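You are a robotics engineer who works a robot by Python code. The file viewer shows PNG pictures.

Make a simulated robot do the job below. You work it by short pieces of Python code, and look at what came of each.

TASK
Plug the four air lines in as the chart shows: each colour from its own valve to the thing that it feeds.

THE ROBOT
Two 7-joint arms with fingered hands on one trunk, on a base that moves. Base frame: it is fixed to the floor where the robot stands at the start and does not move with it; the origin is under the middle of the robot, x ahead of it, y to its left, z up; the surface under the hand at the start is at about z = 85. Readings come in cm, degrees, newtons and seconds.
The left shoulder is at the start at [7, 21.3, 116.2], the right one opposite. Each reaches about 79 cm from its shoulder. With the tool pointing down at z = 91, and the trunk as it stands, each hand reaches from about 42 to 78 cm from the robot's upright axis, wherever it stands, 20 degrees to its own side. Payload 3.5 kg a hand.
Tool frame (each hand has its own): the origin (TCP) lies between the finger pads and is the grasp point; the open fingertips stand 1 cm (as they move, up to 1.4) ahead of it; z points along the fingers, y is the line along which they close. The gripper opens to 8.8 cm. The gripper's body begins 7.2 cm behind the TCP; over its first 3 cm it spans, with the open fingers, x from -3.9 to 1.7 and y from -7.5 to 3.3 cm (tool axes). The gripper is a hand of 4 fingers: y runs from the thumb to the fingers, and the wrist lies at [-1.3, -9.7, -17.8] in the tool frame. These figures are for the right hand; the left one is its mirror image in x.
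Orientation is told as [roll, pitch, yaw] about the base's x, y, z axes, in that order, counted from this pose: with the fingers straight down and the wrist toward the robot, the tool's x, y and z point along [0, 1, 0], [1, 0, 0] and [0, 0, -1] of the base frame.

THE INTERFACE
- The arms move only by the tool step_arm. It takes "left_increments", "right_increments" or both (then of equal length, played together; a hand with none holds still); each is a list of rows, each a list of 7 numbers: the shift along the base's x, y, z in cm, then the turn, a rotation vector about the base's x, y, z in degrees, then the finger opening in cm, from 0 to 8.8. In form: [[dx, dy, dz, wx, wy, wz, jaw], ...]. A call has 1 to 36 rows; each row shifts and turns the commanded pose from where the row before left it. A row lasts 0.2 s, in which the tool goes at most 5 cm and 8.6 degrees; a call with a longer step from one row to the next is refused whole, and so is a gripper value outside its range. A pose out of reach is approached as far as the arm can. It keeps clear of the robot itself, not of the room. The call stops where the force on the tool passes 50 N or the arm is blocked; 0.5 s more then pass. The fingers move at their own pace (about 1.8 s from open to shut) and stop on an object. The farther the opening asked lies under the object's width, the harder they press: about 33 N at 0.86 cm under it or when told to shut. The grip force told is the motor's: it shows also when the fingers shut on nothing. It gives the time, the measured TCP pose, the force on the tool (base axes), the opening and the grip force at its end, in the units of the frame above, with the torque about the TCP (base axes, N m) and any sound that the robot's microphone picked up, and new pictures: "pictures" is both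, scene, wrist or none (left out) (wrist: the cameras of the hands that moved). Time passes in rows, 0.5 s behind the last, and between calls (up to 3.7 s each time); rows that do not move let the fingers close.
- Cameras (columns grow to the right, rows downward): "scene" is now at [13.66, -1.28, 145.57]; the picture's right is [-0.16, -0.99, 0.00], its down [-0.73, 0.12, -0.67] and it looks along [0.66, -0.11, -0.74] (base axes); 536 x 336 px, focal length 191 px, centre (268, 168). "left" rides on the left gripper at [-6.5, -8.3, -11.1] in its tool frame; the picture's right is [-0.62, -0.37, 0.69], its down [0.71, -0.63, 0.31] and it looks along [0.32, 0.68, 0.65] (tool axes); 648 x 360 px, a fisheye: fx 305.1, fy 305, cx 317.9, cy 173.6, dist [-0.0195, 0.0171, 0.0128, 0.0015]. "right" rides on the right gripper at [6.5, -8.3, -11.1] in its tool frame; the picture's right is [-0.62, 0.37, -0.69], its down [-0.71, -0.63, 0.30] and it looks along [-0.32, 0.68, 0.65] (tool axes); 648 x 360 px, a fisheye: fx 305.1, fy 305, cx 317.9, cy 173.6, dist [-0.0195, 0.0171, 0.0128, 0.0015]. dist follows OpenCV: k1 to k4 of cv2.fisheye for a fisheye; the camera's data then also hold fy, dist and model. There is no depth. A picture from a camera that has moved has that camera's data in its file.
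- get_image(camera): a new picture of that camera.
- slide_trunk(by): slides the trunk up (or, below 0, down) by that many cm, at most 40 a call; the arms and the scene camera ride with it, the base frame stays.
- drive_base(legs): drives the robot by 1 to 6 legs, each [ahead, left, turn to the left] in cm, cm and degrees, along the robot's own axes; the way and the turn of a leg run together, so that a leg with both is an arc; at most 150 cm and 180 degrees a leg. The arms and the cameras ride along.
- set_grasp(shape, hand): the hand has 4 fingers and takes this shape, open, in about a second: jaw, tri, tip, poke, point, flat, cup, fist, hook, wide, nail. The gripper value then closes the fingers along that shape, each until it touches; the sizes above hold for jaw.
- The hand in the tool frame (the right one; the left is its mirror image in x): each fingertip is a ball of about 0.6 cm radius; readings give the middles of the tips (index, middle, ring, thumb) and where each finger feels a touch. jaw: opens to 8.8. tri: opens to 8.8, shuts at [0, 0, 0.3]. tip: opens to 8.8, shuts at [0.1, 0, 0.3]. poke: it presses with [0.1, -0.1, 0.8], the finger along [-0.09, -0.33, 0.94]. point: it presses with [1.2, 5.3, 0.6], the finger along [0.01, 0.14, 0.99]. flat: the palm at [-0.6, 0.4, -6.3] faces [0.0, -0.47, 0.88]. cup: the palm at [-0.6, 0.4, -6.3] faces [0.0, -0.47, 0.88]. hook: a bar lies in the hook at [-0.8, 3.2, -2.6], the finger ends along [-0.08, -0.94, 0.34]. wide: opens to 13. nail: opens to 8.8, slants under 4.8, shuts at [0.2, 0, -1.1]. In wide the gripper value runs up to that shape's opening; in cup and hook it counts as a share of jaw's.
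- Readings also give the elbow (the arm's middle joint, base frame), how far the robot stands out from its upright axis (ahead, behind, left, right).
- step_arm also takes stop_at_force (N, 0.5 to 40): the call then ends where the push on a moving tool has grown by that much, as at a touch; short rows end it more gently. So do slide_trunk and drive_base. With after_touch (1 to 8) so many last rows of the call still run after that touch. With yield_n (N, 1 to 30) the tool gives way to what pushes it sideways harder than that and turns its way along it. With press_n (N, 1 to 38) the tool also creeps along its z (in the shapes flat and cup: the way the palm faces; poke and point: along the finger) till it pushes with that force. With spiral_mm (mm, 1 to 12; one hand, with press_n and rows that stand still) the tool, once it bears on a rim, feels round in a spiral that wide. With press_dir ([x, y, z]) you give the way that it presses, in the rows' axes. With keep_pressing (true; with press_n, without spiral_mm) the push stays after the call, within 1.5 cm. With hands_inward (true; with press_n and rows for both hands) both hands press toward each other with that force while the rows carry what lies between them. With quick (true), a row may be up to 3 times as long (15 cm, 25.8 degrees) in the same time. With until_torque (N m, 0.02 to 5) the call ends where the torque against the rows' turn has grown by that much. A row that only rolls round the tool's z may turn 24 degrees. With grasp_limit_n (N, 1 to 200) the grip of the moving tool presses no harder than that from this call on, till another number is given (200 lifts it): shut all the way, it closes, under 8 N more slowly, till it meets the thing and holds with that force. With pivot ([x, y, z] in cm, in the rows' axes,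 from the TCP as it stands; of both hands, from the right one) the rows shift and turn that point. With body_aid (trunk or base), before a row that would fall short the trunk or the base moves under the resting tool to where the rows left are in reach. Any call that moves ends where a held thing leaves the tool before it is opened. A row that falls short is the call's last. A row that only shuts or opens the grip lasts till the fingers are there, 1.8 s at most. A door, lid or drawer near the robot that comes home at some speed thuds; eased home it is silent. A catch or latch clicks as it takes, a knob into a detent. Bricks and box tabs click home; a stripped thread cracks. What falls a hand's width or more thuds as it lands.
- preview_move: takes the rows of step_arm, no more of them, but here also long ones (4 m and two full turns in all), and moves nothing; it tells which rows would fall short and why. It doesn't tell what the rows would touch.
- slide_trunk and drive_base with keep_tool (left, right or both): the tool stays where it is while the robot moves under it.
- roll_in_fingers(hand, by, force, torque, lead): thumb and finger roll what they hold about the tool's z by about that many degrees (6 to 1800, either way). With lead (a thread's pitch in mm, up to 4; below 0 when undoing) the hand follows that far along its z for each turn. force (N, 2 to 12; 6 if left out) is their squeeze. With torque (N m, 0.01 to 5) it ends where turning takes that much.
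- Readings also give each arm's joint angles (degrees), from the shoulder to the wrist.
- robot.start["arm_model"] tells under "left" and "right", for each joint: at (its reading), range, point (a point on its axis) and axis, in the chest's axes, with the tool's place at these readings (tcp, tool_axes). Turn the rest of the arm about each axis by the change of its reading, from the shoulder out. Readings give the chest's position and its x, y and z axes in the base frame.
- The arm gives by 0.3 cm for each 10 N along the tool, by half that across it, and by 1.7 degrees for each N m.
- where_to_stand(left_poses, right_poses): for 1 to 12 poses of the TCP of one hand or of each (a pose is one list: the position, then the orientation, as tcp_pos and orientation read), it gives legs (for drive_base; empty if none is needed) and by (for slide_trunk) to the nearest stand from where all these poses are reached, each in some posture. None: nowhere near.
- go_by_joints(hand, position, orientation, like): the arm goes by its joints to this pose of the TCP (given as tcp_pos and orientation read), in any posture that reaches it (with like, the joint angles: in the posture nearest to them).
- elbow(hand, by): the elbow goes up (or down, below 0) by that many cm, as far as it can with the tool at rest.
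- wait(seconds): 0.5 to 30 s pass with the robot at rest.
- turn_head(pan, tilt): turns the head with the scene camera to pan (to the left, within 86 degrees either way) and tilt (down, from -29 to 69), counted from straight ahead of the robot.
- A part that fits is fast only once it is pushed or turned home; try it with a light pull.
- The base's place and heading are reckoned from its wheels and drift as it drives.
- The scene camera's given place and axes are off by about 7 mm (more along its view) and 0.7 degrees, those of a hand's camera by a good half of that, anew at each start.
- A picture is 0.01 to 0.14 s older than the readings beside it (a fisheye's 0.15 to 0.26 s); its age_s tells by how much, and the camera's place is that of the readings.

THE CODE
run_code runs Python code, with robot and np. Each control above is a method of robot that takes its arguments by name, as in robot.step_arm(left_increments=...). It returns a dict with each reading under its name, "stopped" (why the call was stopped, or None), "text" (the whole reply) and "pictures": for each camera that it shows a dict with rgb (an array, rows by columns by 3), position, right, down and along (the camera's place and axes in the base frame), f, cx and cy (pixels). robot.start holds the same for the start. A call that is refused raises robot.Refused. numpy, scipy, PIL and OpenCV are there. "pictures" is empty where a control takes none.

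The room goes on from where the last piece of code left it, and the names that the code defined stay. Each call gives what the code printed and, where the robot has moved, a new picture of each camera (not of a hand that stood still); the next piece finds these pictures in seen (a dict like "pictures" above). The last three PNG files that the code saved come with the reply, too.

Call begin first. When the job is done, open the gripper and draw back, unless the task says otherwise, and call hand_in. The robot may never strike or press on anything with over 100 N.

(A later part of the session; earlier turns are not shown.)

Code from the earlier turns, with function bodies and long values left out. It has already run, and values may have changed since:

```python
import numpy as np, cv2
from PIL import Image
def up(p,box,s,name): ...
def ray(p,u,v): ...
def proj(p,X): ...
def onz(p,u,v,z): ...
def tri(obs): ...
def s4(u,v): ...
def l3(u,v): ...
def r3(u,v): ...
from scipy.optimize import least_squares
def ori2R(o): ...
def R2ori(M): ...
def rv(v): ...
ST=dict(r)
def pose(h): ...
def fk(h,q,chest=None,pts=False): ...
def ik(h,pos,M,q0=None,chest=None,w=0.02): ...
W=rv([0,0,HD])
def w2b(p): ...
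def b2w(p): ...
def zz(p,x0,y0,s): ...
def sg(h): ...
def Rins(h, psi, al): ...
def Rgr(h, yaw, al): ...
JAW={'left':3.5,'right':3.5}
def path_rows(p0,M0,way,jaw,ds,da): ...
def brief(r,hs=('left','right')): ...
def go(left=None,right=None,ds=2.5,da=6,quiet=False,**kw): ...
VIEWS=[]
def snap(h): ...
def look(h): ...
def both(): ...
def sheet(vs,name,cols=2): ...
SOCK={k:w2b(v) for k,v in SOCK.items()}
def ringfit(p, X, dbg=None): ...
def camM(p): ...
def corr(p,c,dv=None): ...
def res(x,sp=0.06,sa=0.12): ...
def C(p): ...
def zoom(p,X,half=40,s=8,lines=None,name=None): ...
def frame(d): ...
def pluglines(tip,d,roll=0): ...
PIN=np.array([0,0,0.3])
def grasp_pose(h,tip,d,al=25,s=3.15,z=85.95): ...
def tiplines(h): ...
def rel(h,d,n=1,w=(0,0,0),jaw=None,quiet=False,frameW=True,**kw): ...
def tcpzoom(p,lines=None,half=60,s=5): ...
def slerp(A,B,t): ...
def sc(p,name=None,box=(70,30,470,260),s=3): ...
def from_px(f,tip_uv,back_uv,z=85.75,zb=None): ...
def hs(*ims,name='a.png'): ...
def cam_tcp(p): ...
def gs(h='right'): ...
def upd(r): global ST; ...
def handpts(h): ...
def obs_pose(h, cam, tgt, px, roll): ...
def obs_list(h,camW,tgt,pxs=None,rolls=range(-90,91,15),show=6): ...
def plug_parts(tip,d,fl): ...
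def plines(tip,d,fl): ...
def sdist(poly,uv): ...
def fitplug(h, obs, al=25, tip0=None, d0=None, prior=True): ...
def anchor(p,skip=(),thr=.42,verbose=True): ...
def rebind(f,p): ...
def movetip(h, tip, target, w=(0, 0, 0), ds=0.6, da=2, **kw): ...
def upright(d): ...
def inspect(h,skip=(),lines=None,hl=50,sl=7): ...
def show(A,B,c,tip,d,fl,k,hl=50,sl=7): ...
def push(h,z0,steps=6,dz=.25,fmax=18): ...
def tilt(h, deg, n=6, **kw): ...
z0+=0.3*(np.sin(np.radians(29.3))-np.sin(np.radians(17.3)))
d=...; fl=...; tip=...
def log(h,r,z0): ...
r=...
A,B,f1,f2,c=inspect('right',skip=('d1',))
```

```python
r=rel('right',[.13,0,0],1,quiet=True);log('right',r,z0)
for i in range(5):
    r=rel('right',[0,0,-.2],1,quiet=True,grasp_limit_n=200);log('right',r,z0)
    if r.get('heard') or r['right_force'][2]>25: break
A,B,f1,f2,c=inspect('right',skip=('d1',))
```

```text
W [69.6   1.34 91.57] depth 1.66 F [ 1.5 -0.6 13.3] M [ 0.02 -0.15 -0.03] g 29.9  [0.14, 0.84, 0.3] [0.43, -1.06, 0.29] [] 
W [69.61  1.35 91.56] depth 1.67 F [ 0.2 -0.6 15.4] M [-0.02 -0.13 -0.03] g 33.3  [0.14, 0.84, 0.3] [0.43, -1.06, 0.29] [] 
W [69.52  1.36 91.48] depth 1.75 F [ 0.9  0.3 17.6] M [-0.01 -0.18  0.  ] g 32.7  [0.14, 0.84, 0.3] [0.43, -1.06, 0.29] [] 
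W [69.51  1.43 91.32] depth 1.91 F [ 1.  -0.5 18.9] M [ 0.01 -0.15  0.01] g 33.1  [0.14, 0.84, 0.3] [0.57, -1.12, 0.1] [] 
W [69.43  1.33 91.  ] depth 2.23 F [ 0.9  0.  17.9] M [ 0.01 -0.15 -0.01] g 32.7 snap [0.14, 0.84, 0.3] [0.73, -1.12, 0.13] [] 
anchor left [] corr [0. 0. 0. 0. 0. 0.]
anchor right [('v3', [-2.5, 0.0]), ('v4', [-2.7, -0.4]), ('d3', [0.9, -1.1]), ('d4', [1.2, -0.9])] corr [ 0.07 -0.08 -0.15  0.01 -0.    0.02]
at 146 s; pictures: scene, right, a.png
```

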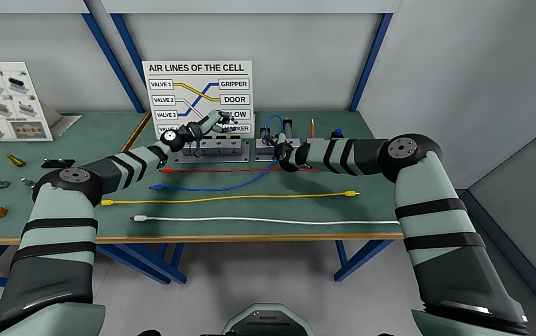

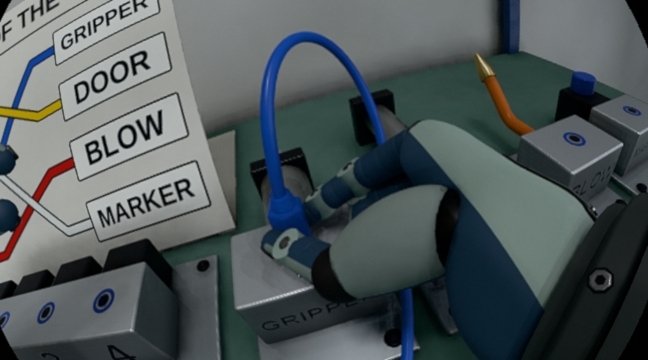

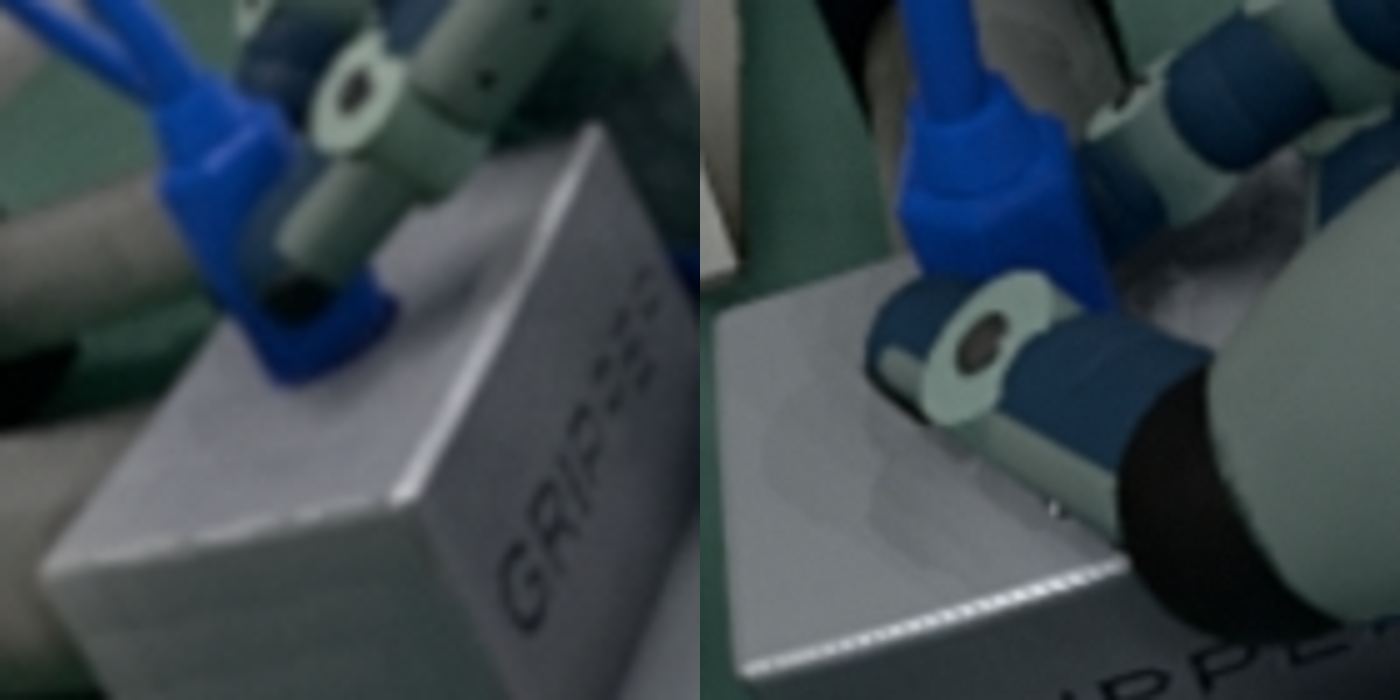

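```python
def pulltest(h,z0,F=-6,dz=.2,n=14):
    for i in range(n):
        r=rel(h,[0,0,dz],1,quiet=True);log(h,r,z0)
        if r[h+'_force'][2]<F or r['stopped']: break
    return r
r=pulltest('right',z0)
A,B,f1,f2,c=inspect('right',skip=('d1',))
```

```text
W [69.42  1.33 91.01] depth 2.22 F [ 0.6  0.4 15.2] M [-0.01 -0.17 -0.01] g 33.1  [0.14, 0.84, 0.3] [0.68, -1.09, 0.12] [] 
W [69.43  1.33 91.03] depth 2.2 F [ 1.   0.5 14.5] M [-0.01 -0.18 -0.01] g 33.2  [0.14, 0.84, 0.3] [0.68, -1.09, 0.12] [] 
W [69.6   1.49 91.04] depth 2.19 F [ 1.  -1.2 12.3] M [-0.02 -0.17  0.  ] g 33.2  [0.14, 0.84, 0.3] [0.68, -1.09, 0.12] [] 
W [69.59  1.5  91.09] depth 2.14 F [1.  0.8 8.8] M [-0.08 -0.14  0.03] g 32.9  [0.14, 0.84, 0.3] [0.68, -1.09, 0.12] [] 
W [69.58  1.55 91.24] depth 1.99 F [1.8 0.  5.6] M [-0.03 -0.1   0.01] g 33.2  [0.15, 1.1, 0.35] [0.47, -1.05, 0.11] [] 
W [69.57  1.56 91.27] depth 1.96 F [ 2.  -0.5  4.5] M [-0.04 -0.1  -0.05] g 33.2  [0.15, 1.1, 0.35] [0.63, -0.99, 0.14] [] 
W [69.53  1.58 91.28] depth 1.95 F [ 3.3 -0.2  2.8] M [-0.02 -0.11 -0.02] g 32.6  [0.15, 1.1, 0.35] [0.63, -0.99, 0.14] [] 
W [69.47  1.45 91.27] depth 1.96 F [2.1 0.7 0.6] M [-0.07 -0.13 -0.02] g 32.8  [0.15, 1.1, 0.35] [0.63, -0.99, 0.14] [] 
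W [69.59  1.47 91.3 ] depth 1.93 F [ 1.4  2.2 -3.3] M [-0.04 -0.09 -0.08] g 32.8  [0.15, 1.1, 0.35] [0.33, -1.02, 0.12] [] 
W [69.4   1.49 91.37] depth 1.86 F [ 0.9  0.5 -7.8] M [-0.   -0.04 -0.01] g 32.8  [0.15, 1.1, 0.35] [0.33, -1.02, 0.12] [] 
anchor left [] corr [0. 0. 0. 0. 0. 0.]
anchor right [('v3', [-2.7, -1.4]), ('v4', [-2.9, -2.0]), ('d3', [1.3, -2.7]), ('d4', [1.4, -2.2])] corr [ 0.03 -0.03 -0.25  0.04 -0.01  0.05]
at 151 s; pictures: scene, right, a.png
```

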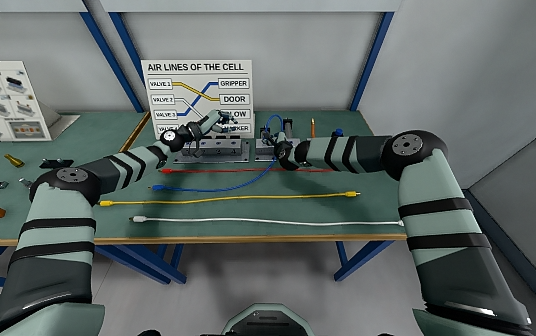

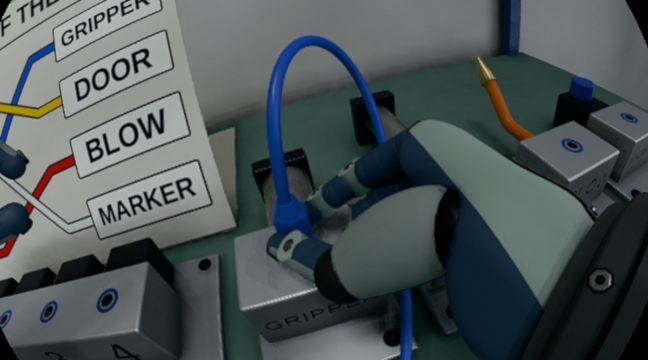

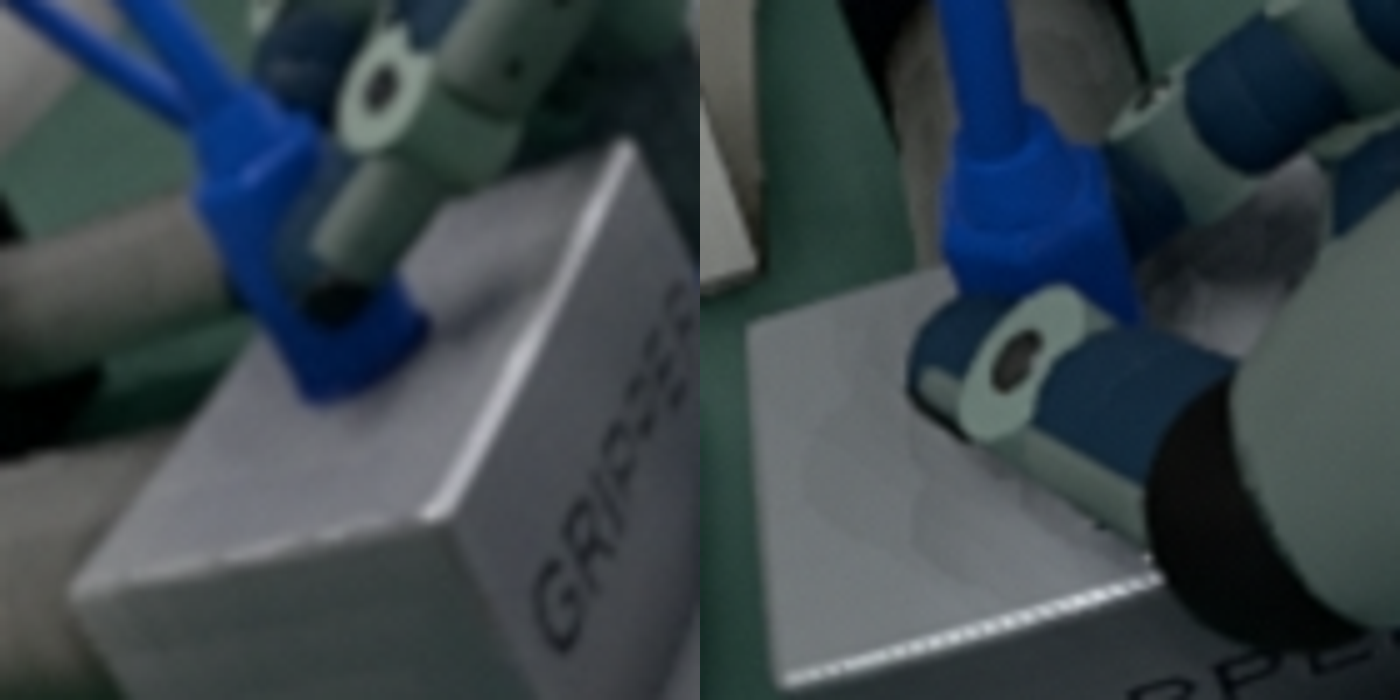

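```python
def release(h,jaw=3.0,back=5,upz=2):
    F=ST[h+'_force'][2]
    r=rel(h,[0,0,F*.05],2,quiet=True)
    r=rel(h,[0,0,0],2,jaw=jaw)
    t,M=pose(h)
    r=rel(h,-M[:,2]*back+[0,0,upz],8,frameW=False,stop_at_force=5)
    return r
r=release('right')
r=rel('right',[-5,-6,6],6,stop_at_force=5)
pl=look('left');s1=snap('scene');sc(s1,'a.png')
Image.fromarray(pl['rgb']).resize((1296,720),Image.BICUBIC).save('b.png')
```

```text
right W [69.42  1.49 91.32] ori [60.7, -0.8, -44.1] F [-0.4, 1.3, 0.1] M [-0.01, 0.02, -0.03] w 3.13 g 0.0
  right W [66.99 -2.15 95.82] ori [60.8, -0.9, -44.2] F [0.6, 0.8, -0.1] M [0.01, 0.02, 0.0] w 3.13 g 0.2
  right W [ 61.9   -8.3  101.81] ori [60.9, -0.8, -44.2] F [0.4, -0.6, 0.0] M [-0.04, 0.01, -0.01] w 3.13 g 0.0
at 163 s; pictures: scene, right, a.png, b.png
```

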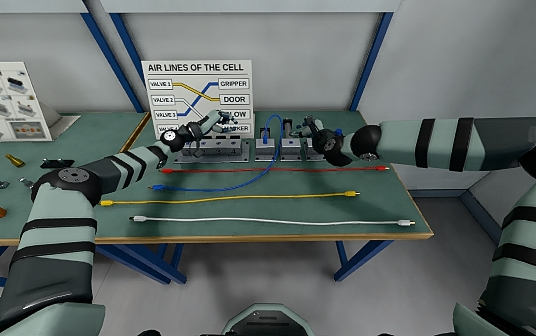

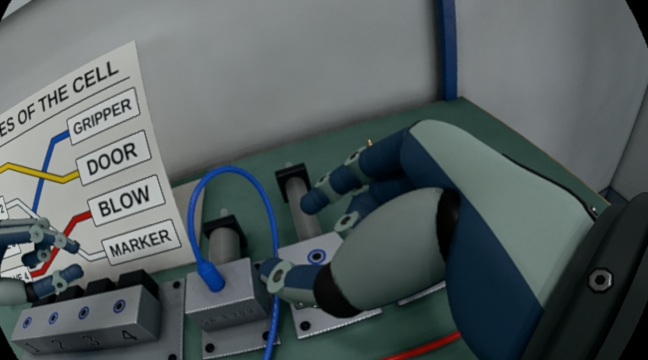

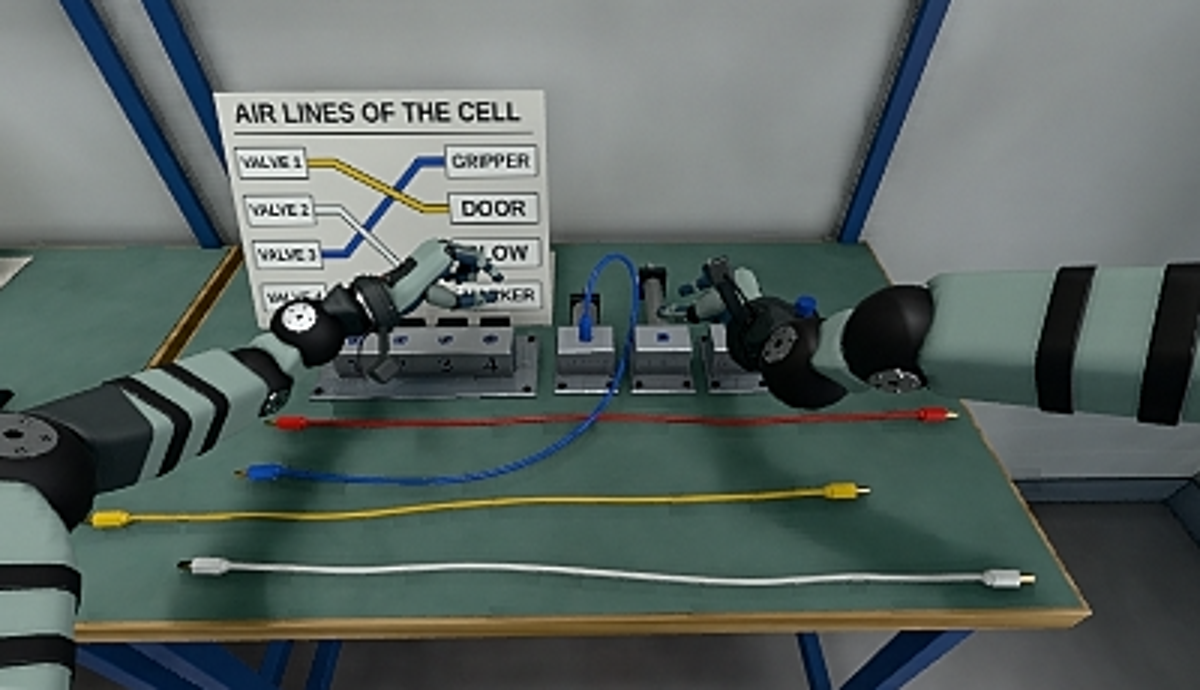

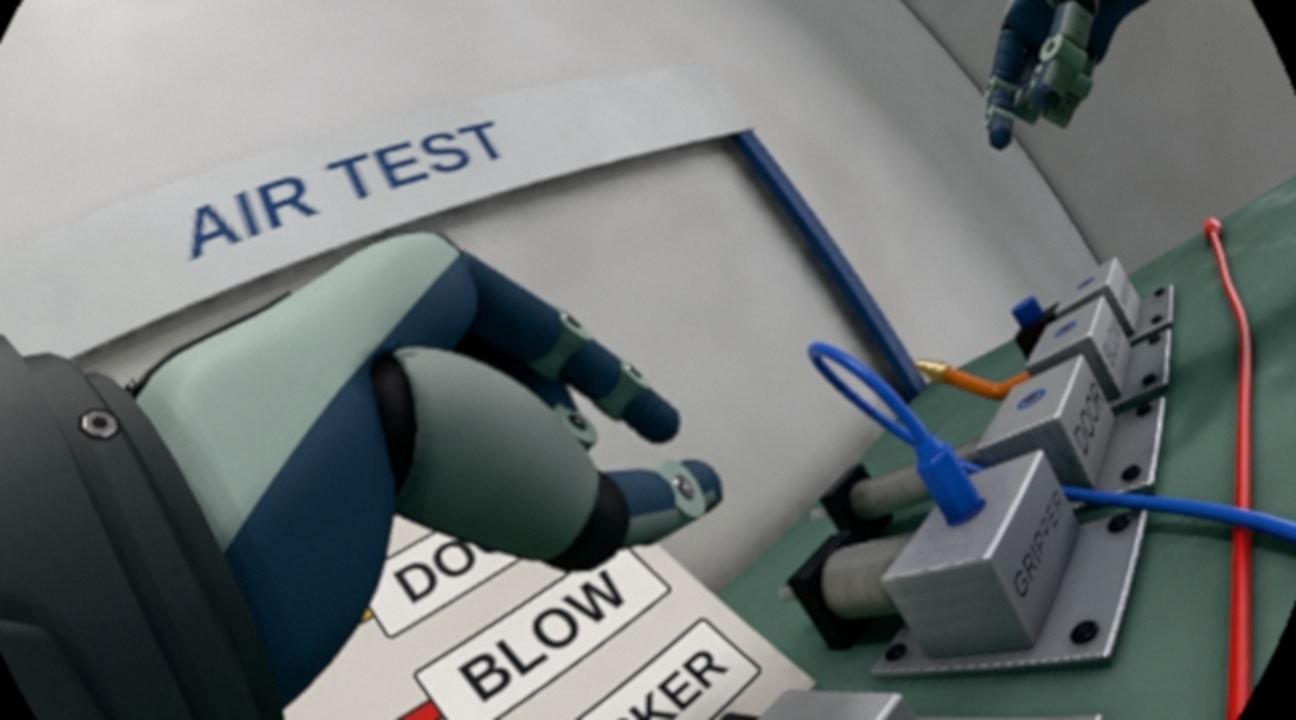

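```python
JAW['left']=2.7
r=go(left=[(w2b([60,24,103]),pose('left')[1]),(w2b([58,39,99]),Rgr('left',0,10))],stop_at_force=6)
p=anchor(look('left'))
im,f1=zoom(p,w2b([60,37.5,85.7]),50,8,None,'a.png')
o1=obs_list('right',[47,-6,103],SOCK['v4']+[0,0,2],pxs=[(480,150),(520,200),(440,120)],rolls=range(-60,31,15))
```

```text
left W [57.95 38.93 98.85] ori [9.8, -0.1, -9.4] F [-0.3, 0.0, 0.0] M [0.0, 0.01, 0.01] w 2.91 g 0.3
anchor left [('v1', [-0.4, -1.1]), ('v2', [-0.4, -1.0])] corr [-0.04  0.05 -0.04  0.05  0.05  0.02]
(128, 200) 30 tcp [58.8 -4.1 93.3] z [ 0.46  0.77 -0.44] clr 5.1 [103.  36.  50. 113. -12.  49.  -7.] 10
(128, 200) 15 tcp [60.1 -4.6 95.1] z [ 0.47  0.73 -0.5 ] clr 6.9 [106.  36.  46. 110. -20.  45. -24.] 24
(168, 150) 15 tcp [58.4 -2.9 93.2] z [ 0.28  0.78 -0.56] clr 5.6 [107.  37.  48. 109.  -9.  33. -15.] 25
(208, 120) 15 tcp [56.9 -1.2 92.3] z [ 0.12  0.82 -0.56] clr 4.7 [101.  39.  57. 107.  -3.  22. -17.] 31
(168, 150) 30 tcp [57.  -1.9 92.1] z [ 0.27  0.85 -0.46] clr 3.5 [103.  37.  52. 111.  -6.  36.  -2.] 17
(168, 150) 0 tcp [59.7 -3.4 94.6] z [ 0.32  0.69 -0.65] clr 6.5 [110.  36.  45. 107. -12.  30. -28.] 38
at 176 s; pictures: scene, left, a.png
```

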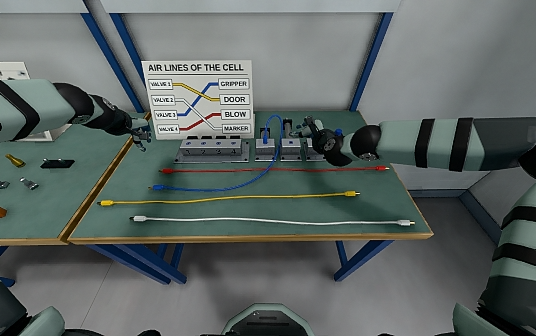

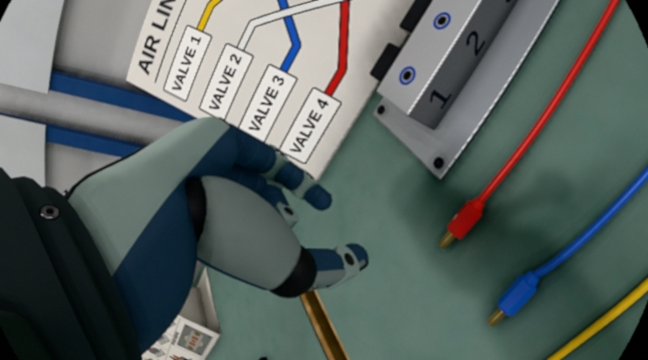

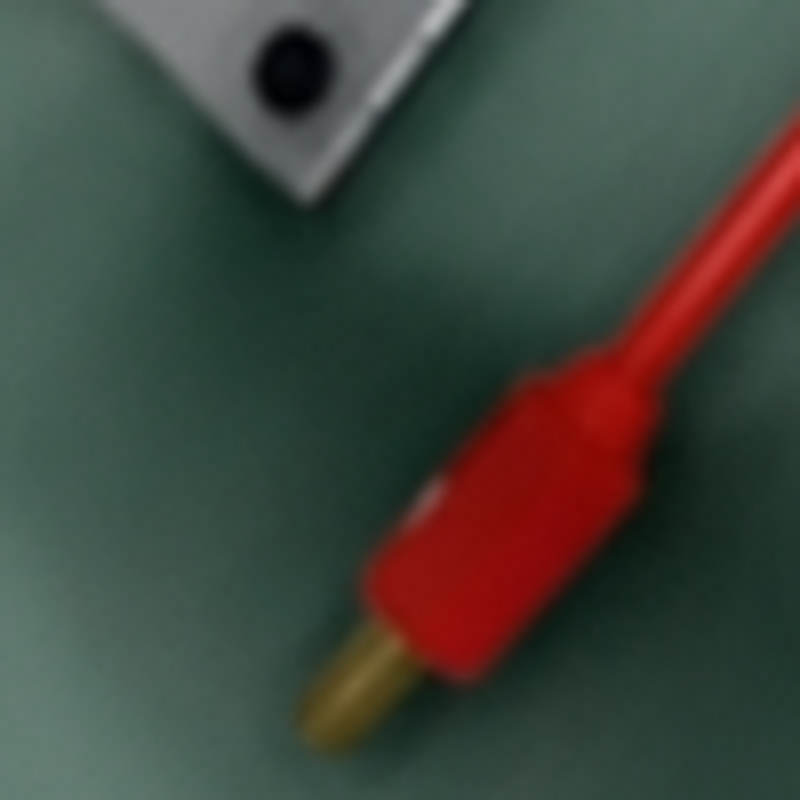

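```python
def from_px(f,tip_uv,back_uv,z=85.75,zb=None):
    t=onz(*f(*tip_uv),z); b=onz(*f(*back_uv),z if zb is None else zb); d=t-b; n=np.linalg.norm(d); d/=n
    t=(t+b)/2+d*2.44
    print('tip',b2w(t),'dir',d@W,'len',round(n,2)); return t,d
def hover(h,p,tip,d,al=35,s=3.3):
    gp,gM,yaw=grasp_pose(h,tip,d,al=al,s=s,z=85.72);print('grasp',b2w(gp),round(yaw,1))
    i1,_=zoom(p,tip-d*2.5,40,8,pluglines(tip,d))
    r=go(**{h:[(gp+[0,0,8],gM),(gp+[0,0,2.5],gM)]},ds=1.5,stop_at_force=5)
    p=look(h)
    i2,f2=zoom(p,tip-d*2.5,53,6,pluglines(tip,d)+tiplines(h))
    hs(i1,i2); print(ST[h+'_joint angles'])
    return gp,gM
tipP,dP=from_px(f1,(325,728),(633,378))
gp,gM=hover('left',p,tipP,dP)
```

```text
tip [58.17 40.41 85.75] dir [-0.02  1.    0.  ] len 4.9
grasp [58.26 36.94 85.97] 1.3
  left W [58.18 36.87 88.46] ori [35.3, 0.0, -8.3] F [0.2, -0.9, -0.5] M [0.01, -0.01, -0.01] w 2.91 g 0.0
[129.7, 13.9, 9.1, 97.6, 37.2, 14.8, -28.5]
at 181 s; pictures: scene, left, a.png
```

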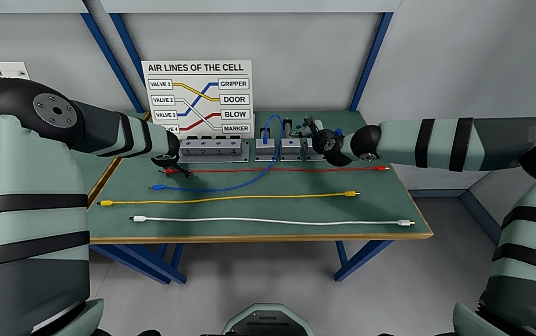

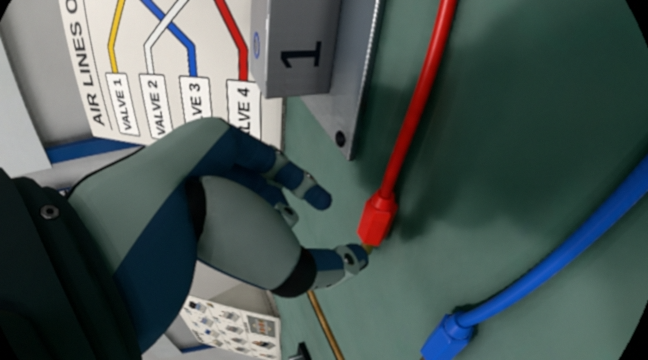

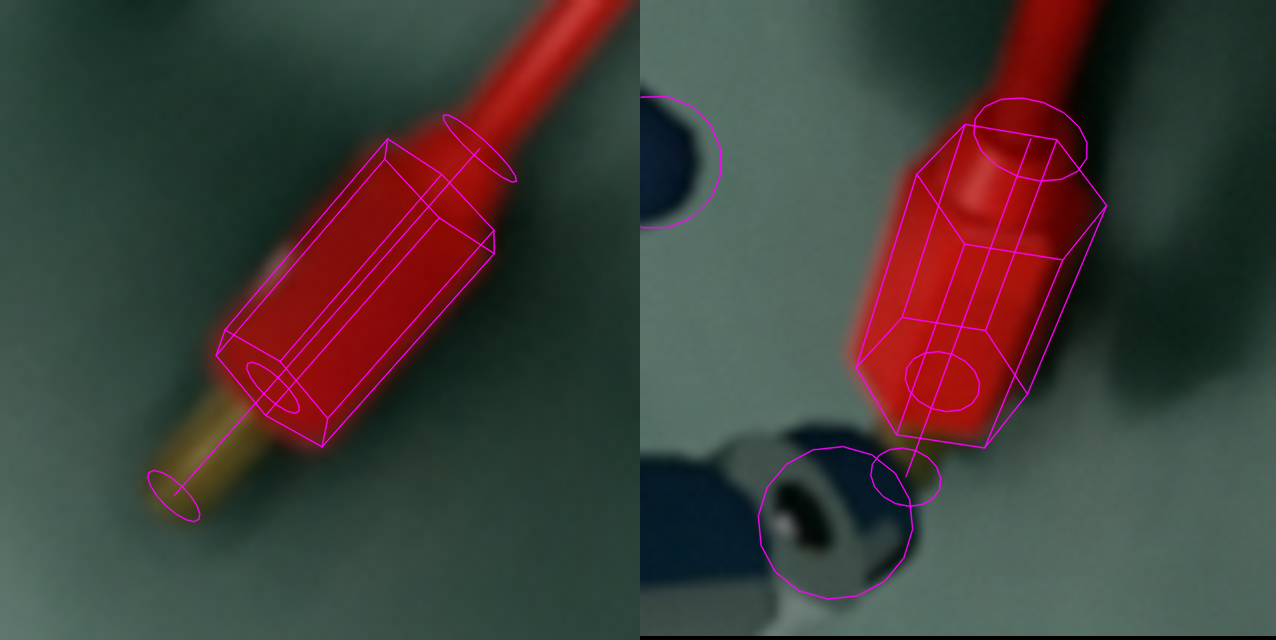

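```python
def pinch(h,dxy=(0,0)):
    r=rel(h,[dxy[0],dxy[1],-2.0],4,jaw=2.7,stop_at_force=4)
    if r['stopped']: return r
    r=rel(h,[0,0,-1.0],10,stop_at_force=2.5)
    if r[h+'_tcp_pos'][2]>86.35: print('stopped high'); return r
    r=rel(h,[0,0,0],3,press_n=3,press_dir=[0,0,-1])
    r=rel(h,[0,0,0],4,jaw=0.0,grasp_limit_n=200,press_n=3,press_dir=[0,0,-1]);gs(h)
    p1=look(h)
    r=rel(h,[0,0,2],5);gs(h)
    p2=look(h)
    hs(tcpzoom(p1)[0],tcpzoom(p2)[0]); return r
r=pinch('left',(.1,0))
```

```text
left W [58.41 36.93 86.59] ori [35.3, 0.0, -8.3] F [-0.1, -0.7, -0.2] M [0.01, -0.02, 0.04] w 2.91 g 0.0
  left W [58.36 36.87 85.92] ori [35.3, 0.1, -8.3] F [0.3, -0.2, 0.0] M [0.02, -0.01, -0.03] w 2.47 g 8.5
  STOPPED stopped in row 8 (left hand): the force on the tool changed by as much as was asked; the commanded pose now lies on the row's line, as far along as the tool got
   left_touch [[0.04, 0.97, 0.07], None, None, [-0.14, -0.75, 0.18]]
  left W [58.37 36.8  86.  ] ori [35.4, 0.0, -8.3] F [-0.6, 0.3, 3.4] M [0.01, -0.01, 0.01] w 2.31 g 0.5
   left_touch [[-0.32, 1.81, 1.02], None, None, [-0.23, -1.98, 1.05]]
  left W [58.38 36.84 85.97] ori [35.3, 0.0, -8.4] F [0.6, 0.5, 2.1] M [0.0, -0.04, 0.01] w 1.46 g 33.2
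   left_touch [[0.09, 1.0, 0.16], None, None, [-0.08, -0.65, 0.09]]
   grip 33.2 w 1.46 tips [-0.05, 1.21, 0.3] [0.06, -0.9, 0.08]
  left W [58.41 36.93 87.82] ori [35.3, 0.1, -8.4] F [0.1, -0.1, -0.6] M [0.01, -0.03, 0.02] w 1.52 g 14.8
   left_touch [[-0.18, 0.72, 0.17], None, None, [-0.08, -0.82, 0.28]]
   grip 14.8 w 1.52 tips [-0.34, 1.1, 0.32] [-0.06, -1.17, 0.27]
at 189 s; pictures: scene, left, a.png
```

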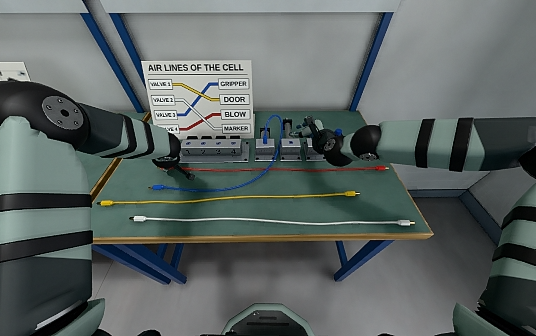

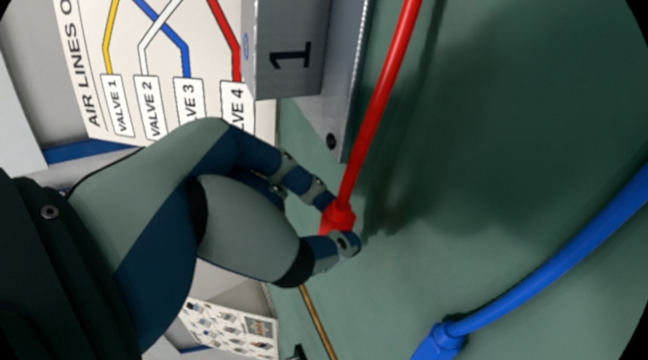

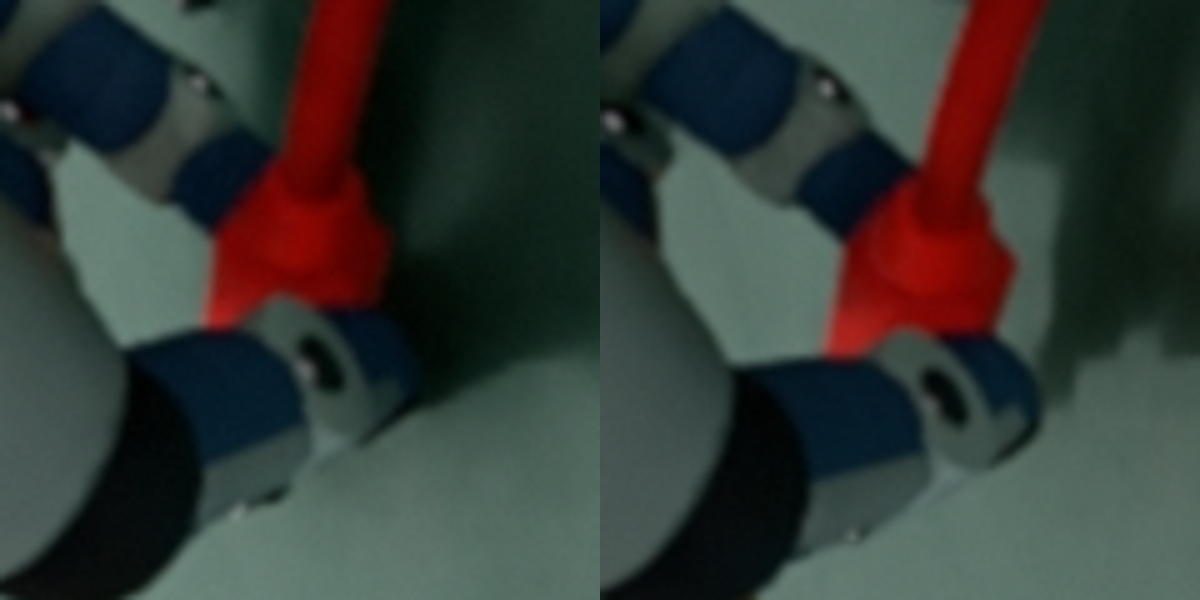

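```python
MiL=Rins('left',65,35)
for k in ('v4','v1'): print(ik('left',SOCK[k]+[0,0,2],MiL))
for t,pp in [(.25,[57.5,35.5,90]),(.5,[57,33,91.5]),(.75,[57,29,93]),(1,[58,24,95.5])]:
    r=go(left=(w2b(pp),slerp(gM,MiL,t)),ds=1,da=3,stop_at_force=6);gs('left')
    if r['stopped']: break
s1=snap('scene');sc(s1,'a.png')
```

```text
(array([102.58,  38.83,  54.69,  83.39,   6.06,  13.05,  -0.93]), np.float64(0.0006378145016214292))
(array([103.82,  52.87,  47.63,  70.8 ,  -2.06, -10.75,  -8.3 ]), np.float64(0.0002509660721764637))
  left W [57.5  35.54 90.16] ori [12.5, -3.4, -2.5] F [-0.8, -0.2, 0.4] M [0.01, -0.02, 0.01] w 1.53 g 14.8
   left_touch [[-0.19, 0.78, 0.21], None, None, [-0.34, -0.83, 0.29]]
   grip 14.8 w 1.53 tips [-0.34, 1.1, 0.32] [-0.22, -1.15, 0.2]
  left W [56.89 32.88 91.41] ori [-10.0, -4.9, 3.7] F [-1.1, -0.1, -0.2] M [0.05, 0.03, -0.02] w 1.53 g 14.9
   left_touch [[-0.12, 0.89, 0.18], None, None, [-0.35, -0.75, 0.27]]
   grip 14.9 w 1.53 tips [-0.34, 1.1, 0.32] [-0.22, -1.15, 0.2]
  left W [57.16 29.21 93.1 ] ori [-32.5, -3.8, 10.1] F [0.6, -0.2, -0.1] M [0.02, 0.01, -0.01] w 1.53 g 14.7
   left_touch [[-0.15, 0.76, 0.17], None, None, [-0.28, -0.81, 0.31]]
   grip 14.7 w 1.53 tips [-0.34, 1.1, 0.32] [-0.32, -1.24, 0.22]
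  left W [58.07 24.01 95.49] ori [-55.2, 0.2, 15.5] F [-0.1, 0.0, -0.3] M [0.0, -0.04, 0.0] w 1.52 g 14.7
   left_touch [[-0.33, 0.73, 0.21], None, None, [-0.3, -0.78, 0.32]]
   grip 14.7 w 1.52 tips [-0.34, 1.1, 0.32] [-0.32, -1.24, 0.22]
at 199 s; pictures: scene, left, a.png
```

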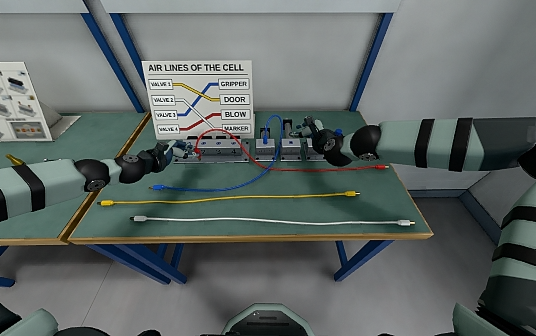

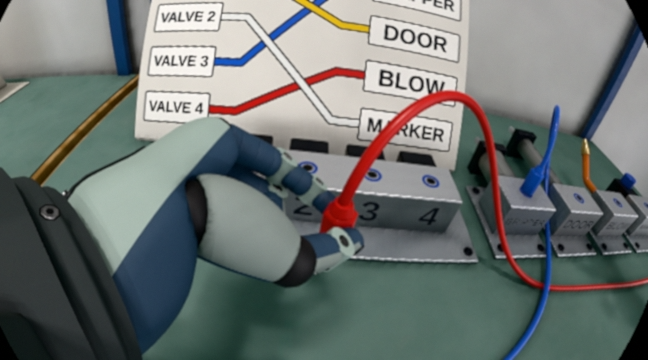

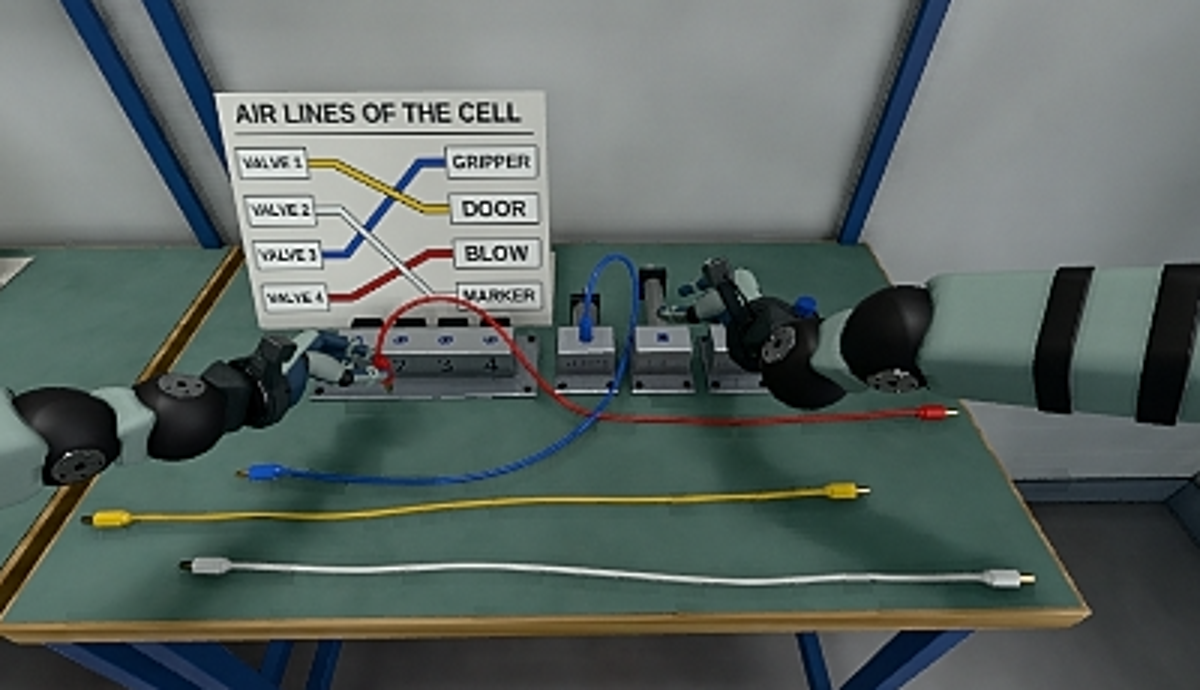

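```python
t,M=obs_pose('right',w2b([47,-8,104]),SOCK['v4']+[0,0,2],(128,200),15);print(b2w(t))
JAW['right']=1.0
r=go(right=(t,M),stop_at_force=6)
r=go(left=[(w2b([63,19,96.5]),MiL),(SOCK['v4']+[0,0,5.6]-MiL@PIN,MiL)],ds=1,stop_at_force=6);gs('left')
A,B,f1,f2,c=inspect('left',hl=35,sl=10)
sheet([A,B],'b.png')
```

```text
[59.95 -6.04 95.94]
  right W [60.05 -6.14 95.84] ori [57.2, -19.7, -27.6] F [-0.5, -0.2, 0.2] M [0.02, -0.02, -0.01] w 0.99 g 0.0
   left_touch [[-0.1, 0.8, 0.24], None, None, [-0.35, -0.63, 0.25]]
  left W [68.95 13.9  95.8 ] ori [-55.3, -0.1, 15.4] F [-0.5, 0.3, -0.3] M [0.0, 0.0, -0.03] w 1.44 g 15.0
   left_touch [[-0.05, 0.84, 0.17], None, None, [0.03, -0.72, 0.28]]
   grip 15.0 w 1.44 tips [0.02, 1.13, 0.22] [-0.02, -1.18, 0.23]
anchor right [('d1', [0.2, -0.9])] corr [-0.04  0.02 -0.05 -0.01  0.05  0.03]
anchor left [('d1', [-0.9, -2.6]), ('d2', [-1.8, -0.6]), ('d3', [-2.0, -0.5])] corr [-0.21  0.06 -0.03 -0.32  0.13  0.07]
at 209 s; pictures: scene, right, left, a.png, b.png
```

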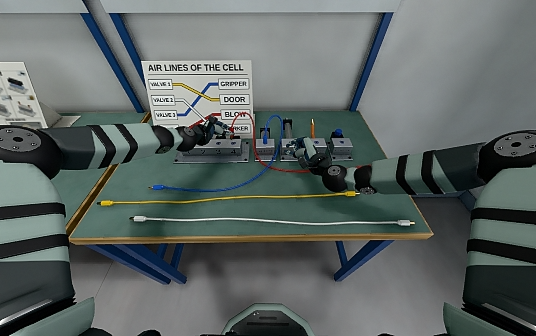

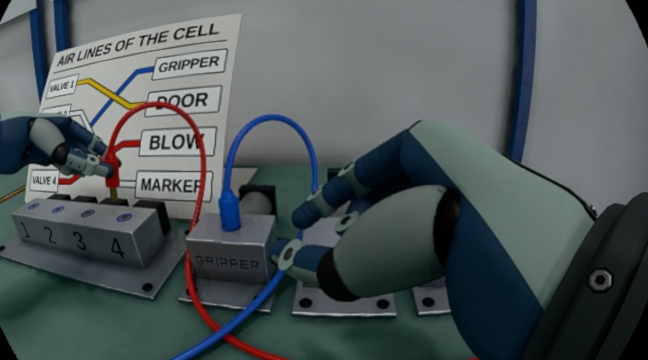

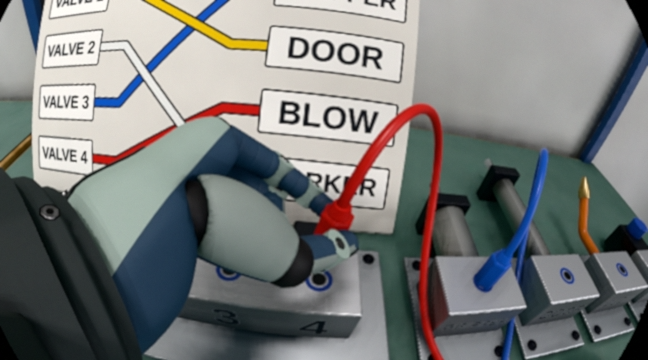

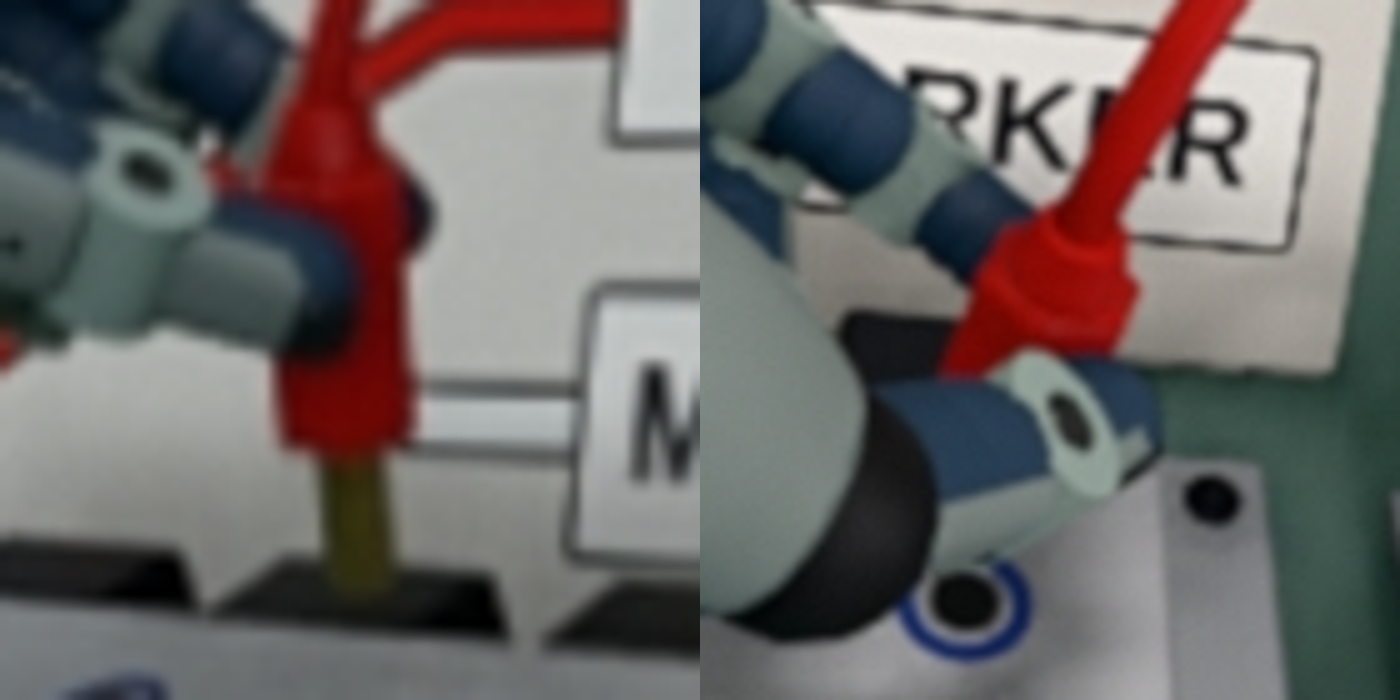

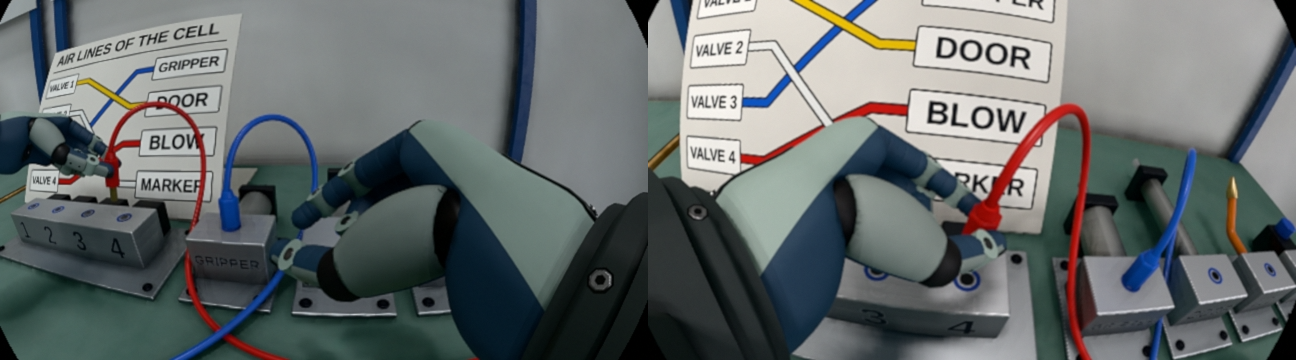

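```python
FILLED={'d1'}
def anchor(p,skip=(),thr=.33,verbose=True,extra=()):
    q=C(p); ob=[]
    for k,X in SOCK.items():
        if k in skip or k in FILLED or k in [e[0] for e in extra]: continue
        o=ringfit(q,X)
        if o is not None and o[1]>thr and np.linalg.norm(o[0]-proj(q,X))<5: ob.append((k,o[0],o[1]))
    ob+=[(k,np.array(uv[-2:],float),1) for k,uv in extra]
    def f(x):
        c_=corr(q,np.zeros(6),x); return np.r_[np.concatenate([(proj(c_,SOCK[k])-uv)/.4 for k,uv,_ in ob]) if ob else [],x[:3]/.12,x[3:]/.2]
    s=least_squares(f,np.zeros(6),loss='soft_l1')
    if verbose: print('anchor',p['hand'],[(k,(uv-proj(q,SOCK[k])).round(1).tolist(),round(float(sc_),2)) for k,uv,sc_ in ob],'corr',s.x)
    return corr(q,np.zeros(6),s.x)
A=anchor(VIEWS[-2]);B=anchor(VIEWS[-1],extra=[('v4',f2(266,602))])
f1=rebind(f1,A);f2=rebind(f2,B)
tip,d,fl=fitplug('left',[(f1,'tip',360,590),(f1,'hex',272,370),(f1,'hex',279,440),(f1,'hex',417,420),(f1,'hex',408,280),(f1,'hex',265,195),(f1,'stem',322,520),(f1,'stem',392,520),(f1,'col',333,105),
   (f2,'col',385,228),(f2,'hex',440,292),(f2,'hex',420,350),(f2,'hex',245,360),(f2,'hex',285,255),(f2,'hex',315,226),(f2,'cone',430,240)],al=33)
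show(A,B,c,tip,d,fl,'v4',35,10)
```

```text
anchor right [('v4', [0.6, -0.4], 0.36)] corr [-0.03  0.03 -0.01 -0.    0.02  0.05]
anchor left [('v3', [-2.4, 1.4], 0.39), ('d2', [-1.8, -0.6], 0.6), ('d3', [-2.0, -0.5], 0.5), ('v4', [-1.0, -1.2], 1.0)] corr [ 0.   -0.08  0.01 -0.17  0.01 -0.33]
tip W [68.92 14.38 92.12] dir W [-0.09  0.16 -0.98] tilt 10.4 | tool tip [3.28 0.14 1.75] dir [ 0.91 -0.01  0.41] sd [0.08 0.06 0.03 0.02 0.01]
  res [ 0.  -1.7 -0.4  0.3  0.4  1.   0.6 -0.5 -1.3 -0.1 -1.4  0.5 -0.4 -0.3 -2.1 -0.  -2.5 -1.3 -0.2 -0.8 -0.4 -0.  -0.2]
tip-socket W [-0.35  0.46  2.13]
at 209 s; pictures: a.png
```

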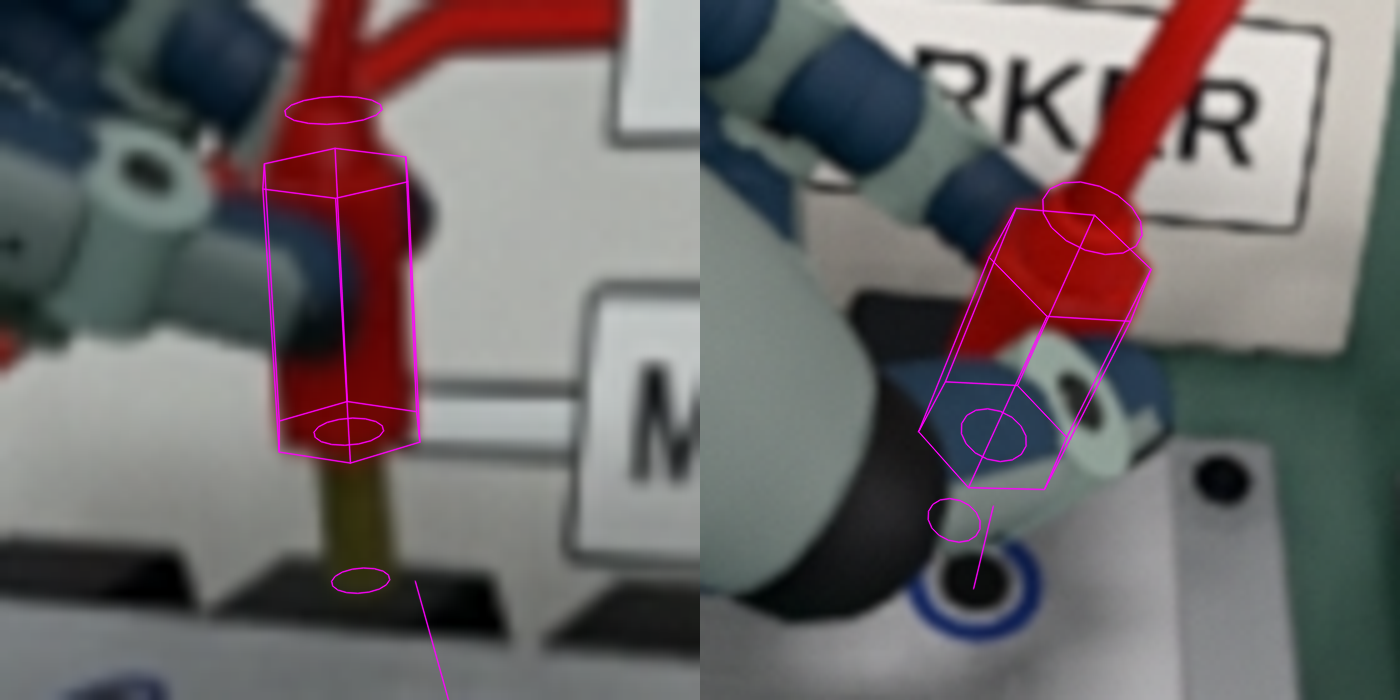

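```python
def anchor(p,skip=(),verbose=True,extra=()):
    q=C(p); ob=[]
    for k,X in SOCK.items():
        if k in skip or k in FILLED or k in [e[0] for e in extra]: continue
        o=ringfit(q,X); thr=.48 if np.linalg.norm(X-q['position'])<27 else .3
        if o is not None and o[1]>thr and np.linalg.norm(o[0]-proj(q,X))<5: ob.append((k,o[0],o[1]))
    ob+=[(k,np.array(uv[-2:],float),1) for k,uv in extra]
    def f(x):
        c_=corr(q,np.zeros(6),x); return np.r_[np.concatenate([(proj(c_,SOCK[k])-uv)/.4 for k,uv,_ in ob]) if ob else [],x[:3]/.12,x[3:]/.2]
    s=least_squares(f,np.zeros(6),loss='soft_l1')
    if verbose: print('anchor',p['hand'],[(k,(uv-proj(q,SOCK[k])).round(1).tolist(),round(float(sc_),2)) for k,uv,sc_ in ob],'corr',s.x)
    return corr(q,np.zeros(6),s.x)
def carry(h,tip,d,fl,prev):
    t0,M0=prev; t1,M1=pose(h); Rr=M1@M0.T
    return t1+Rr@(tip-t0),Rr@d,Rr@fl
prev=pose('left')
r=movetip('left',tip,SOCK['v4']+[0,0,.8],upright(d),stop_at_force=4);gs('left')
A,B,f1,f2,c=inspect('left',hl=35,sl=10)
tip,d,fl=carry('left',tip,d,fl,prev)
import shutil;shutil.copy('a.png','b.png')
show(A,B,c,tip,d,fl,'v4',35,10)
```

```text
left W [68.95 14.12 94.52] ori [-65.6, -1.0, 15.5] F [0.6, 0.0, -0.2] M [0.02, 0.03, 0.04] w 1.44 g 15.5
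   left_touch [[-0.05, 0.75, 0.21], None, None, [-0.02, -0.67, 0.26]]
   grip 15.5 w 1.44 tips [0.02, 1.13, 0.22] [-0.02, -1.18, 0.23]
anchor right [('v2', [0.5, -0.2], 0.32), ('v4', [0.5, -0.5], 0.36)] corr [-0.04  0.03 -0.02  0.03  0.02  0.04]
anchor left [('d2', [-1.0, 0.2], 0.55), ('d3', [-1.0, 0.4], 0.4), ('d4', [-1.1, 0.7], 0.32)] corr [-0.04 -0.01  0.03 -0.15  0.02  0.  ]
tip-socket W [0.03 0.04 0.67]
at 211 s; pictures: scene, left, b.png, a.png
```

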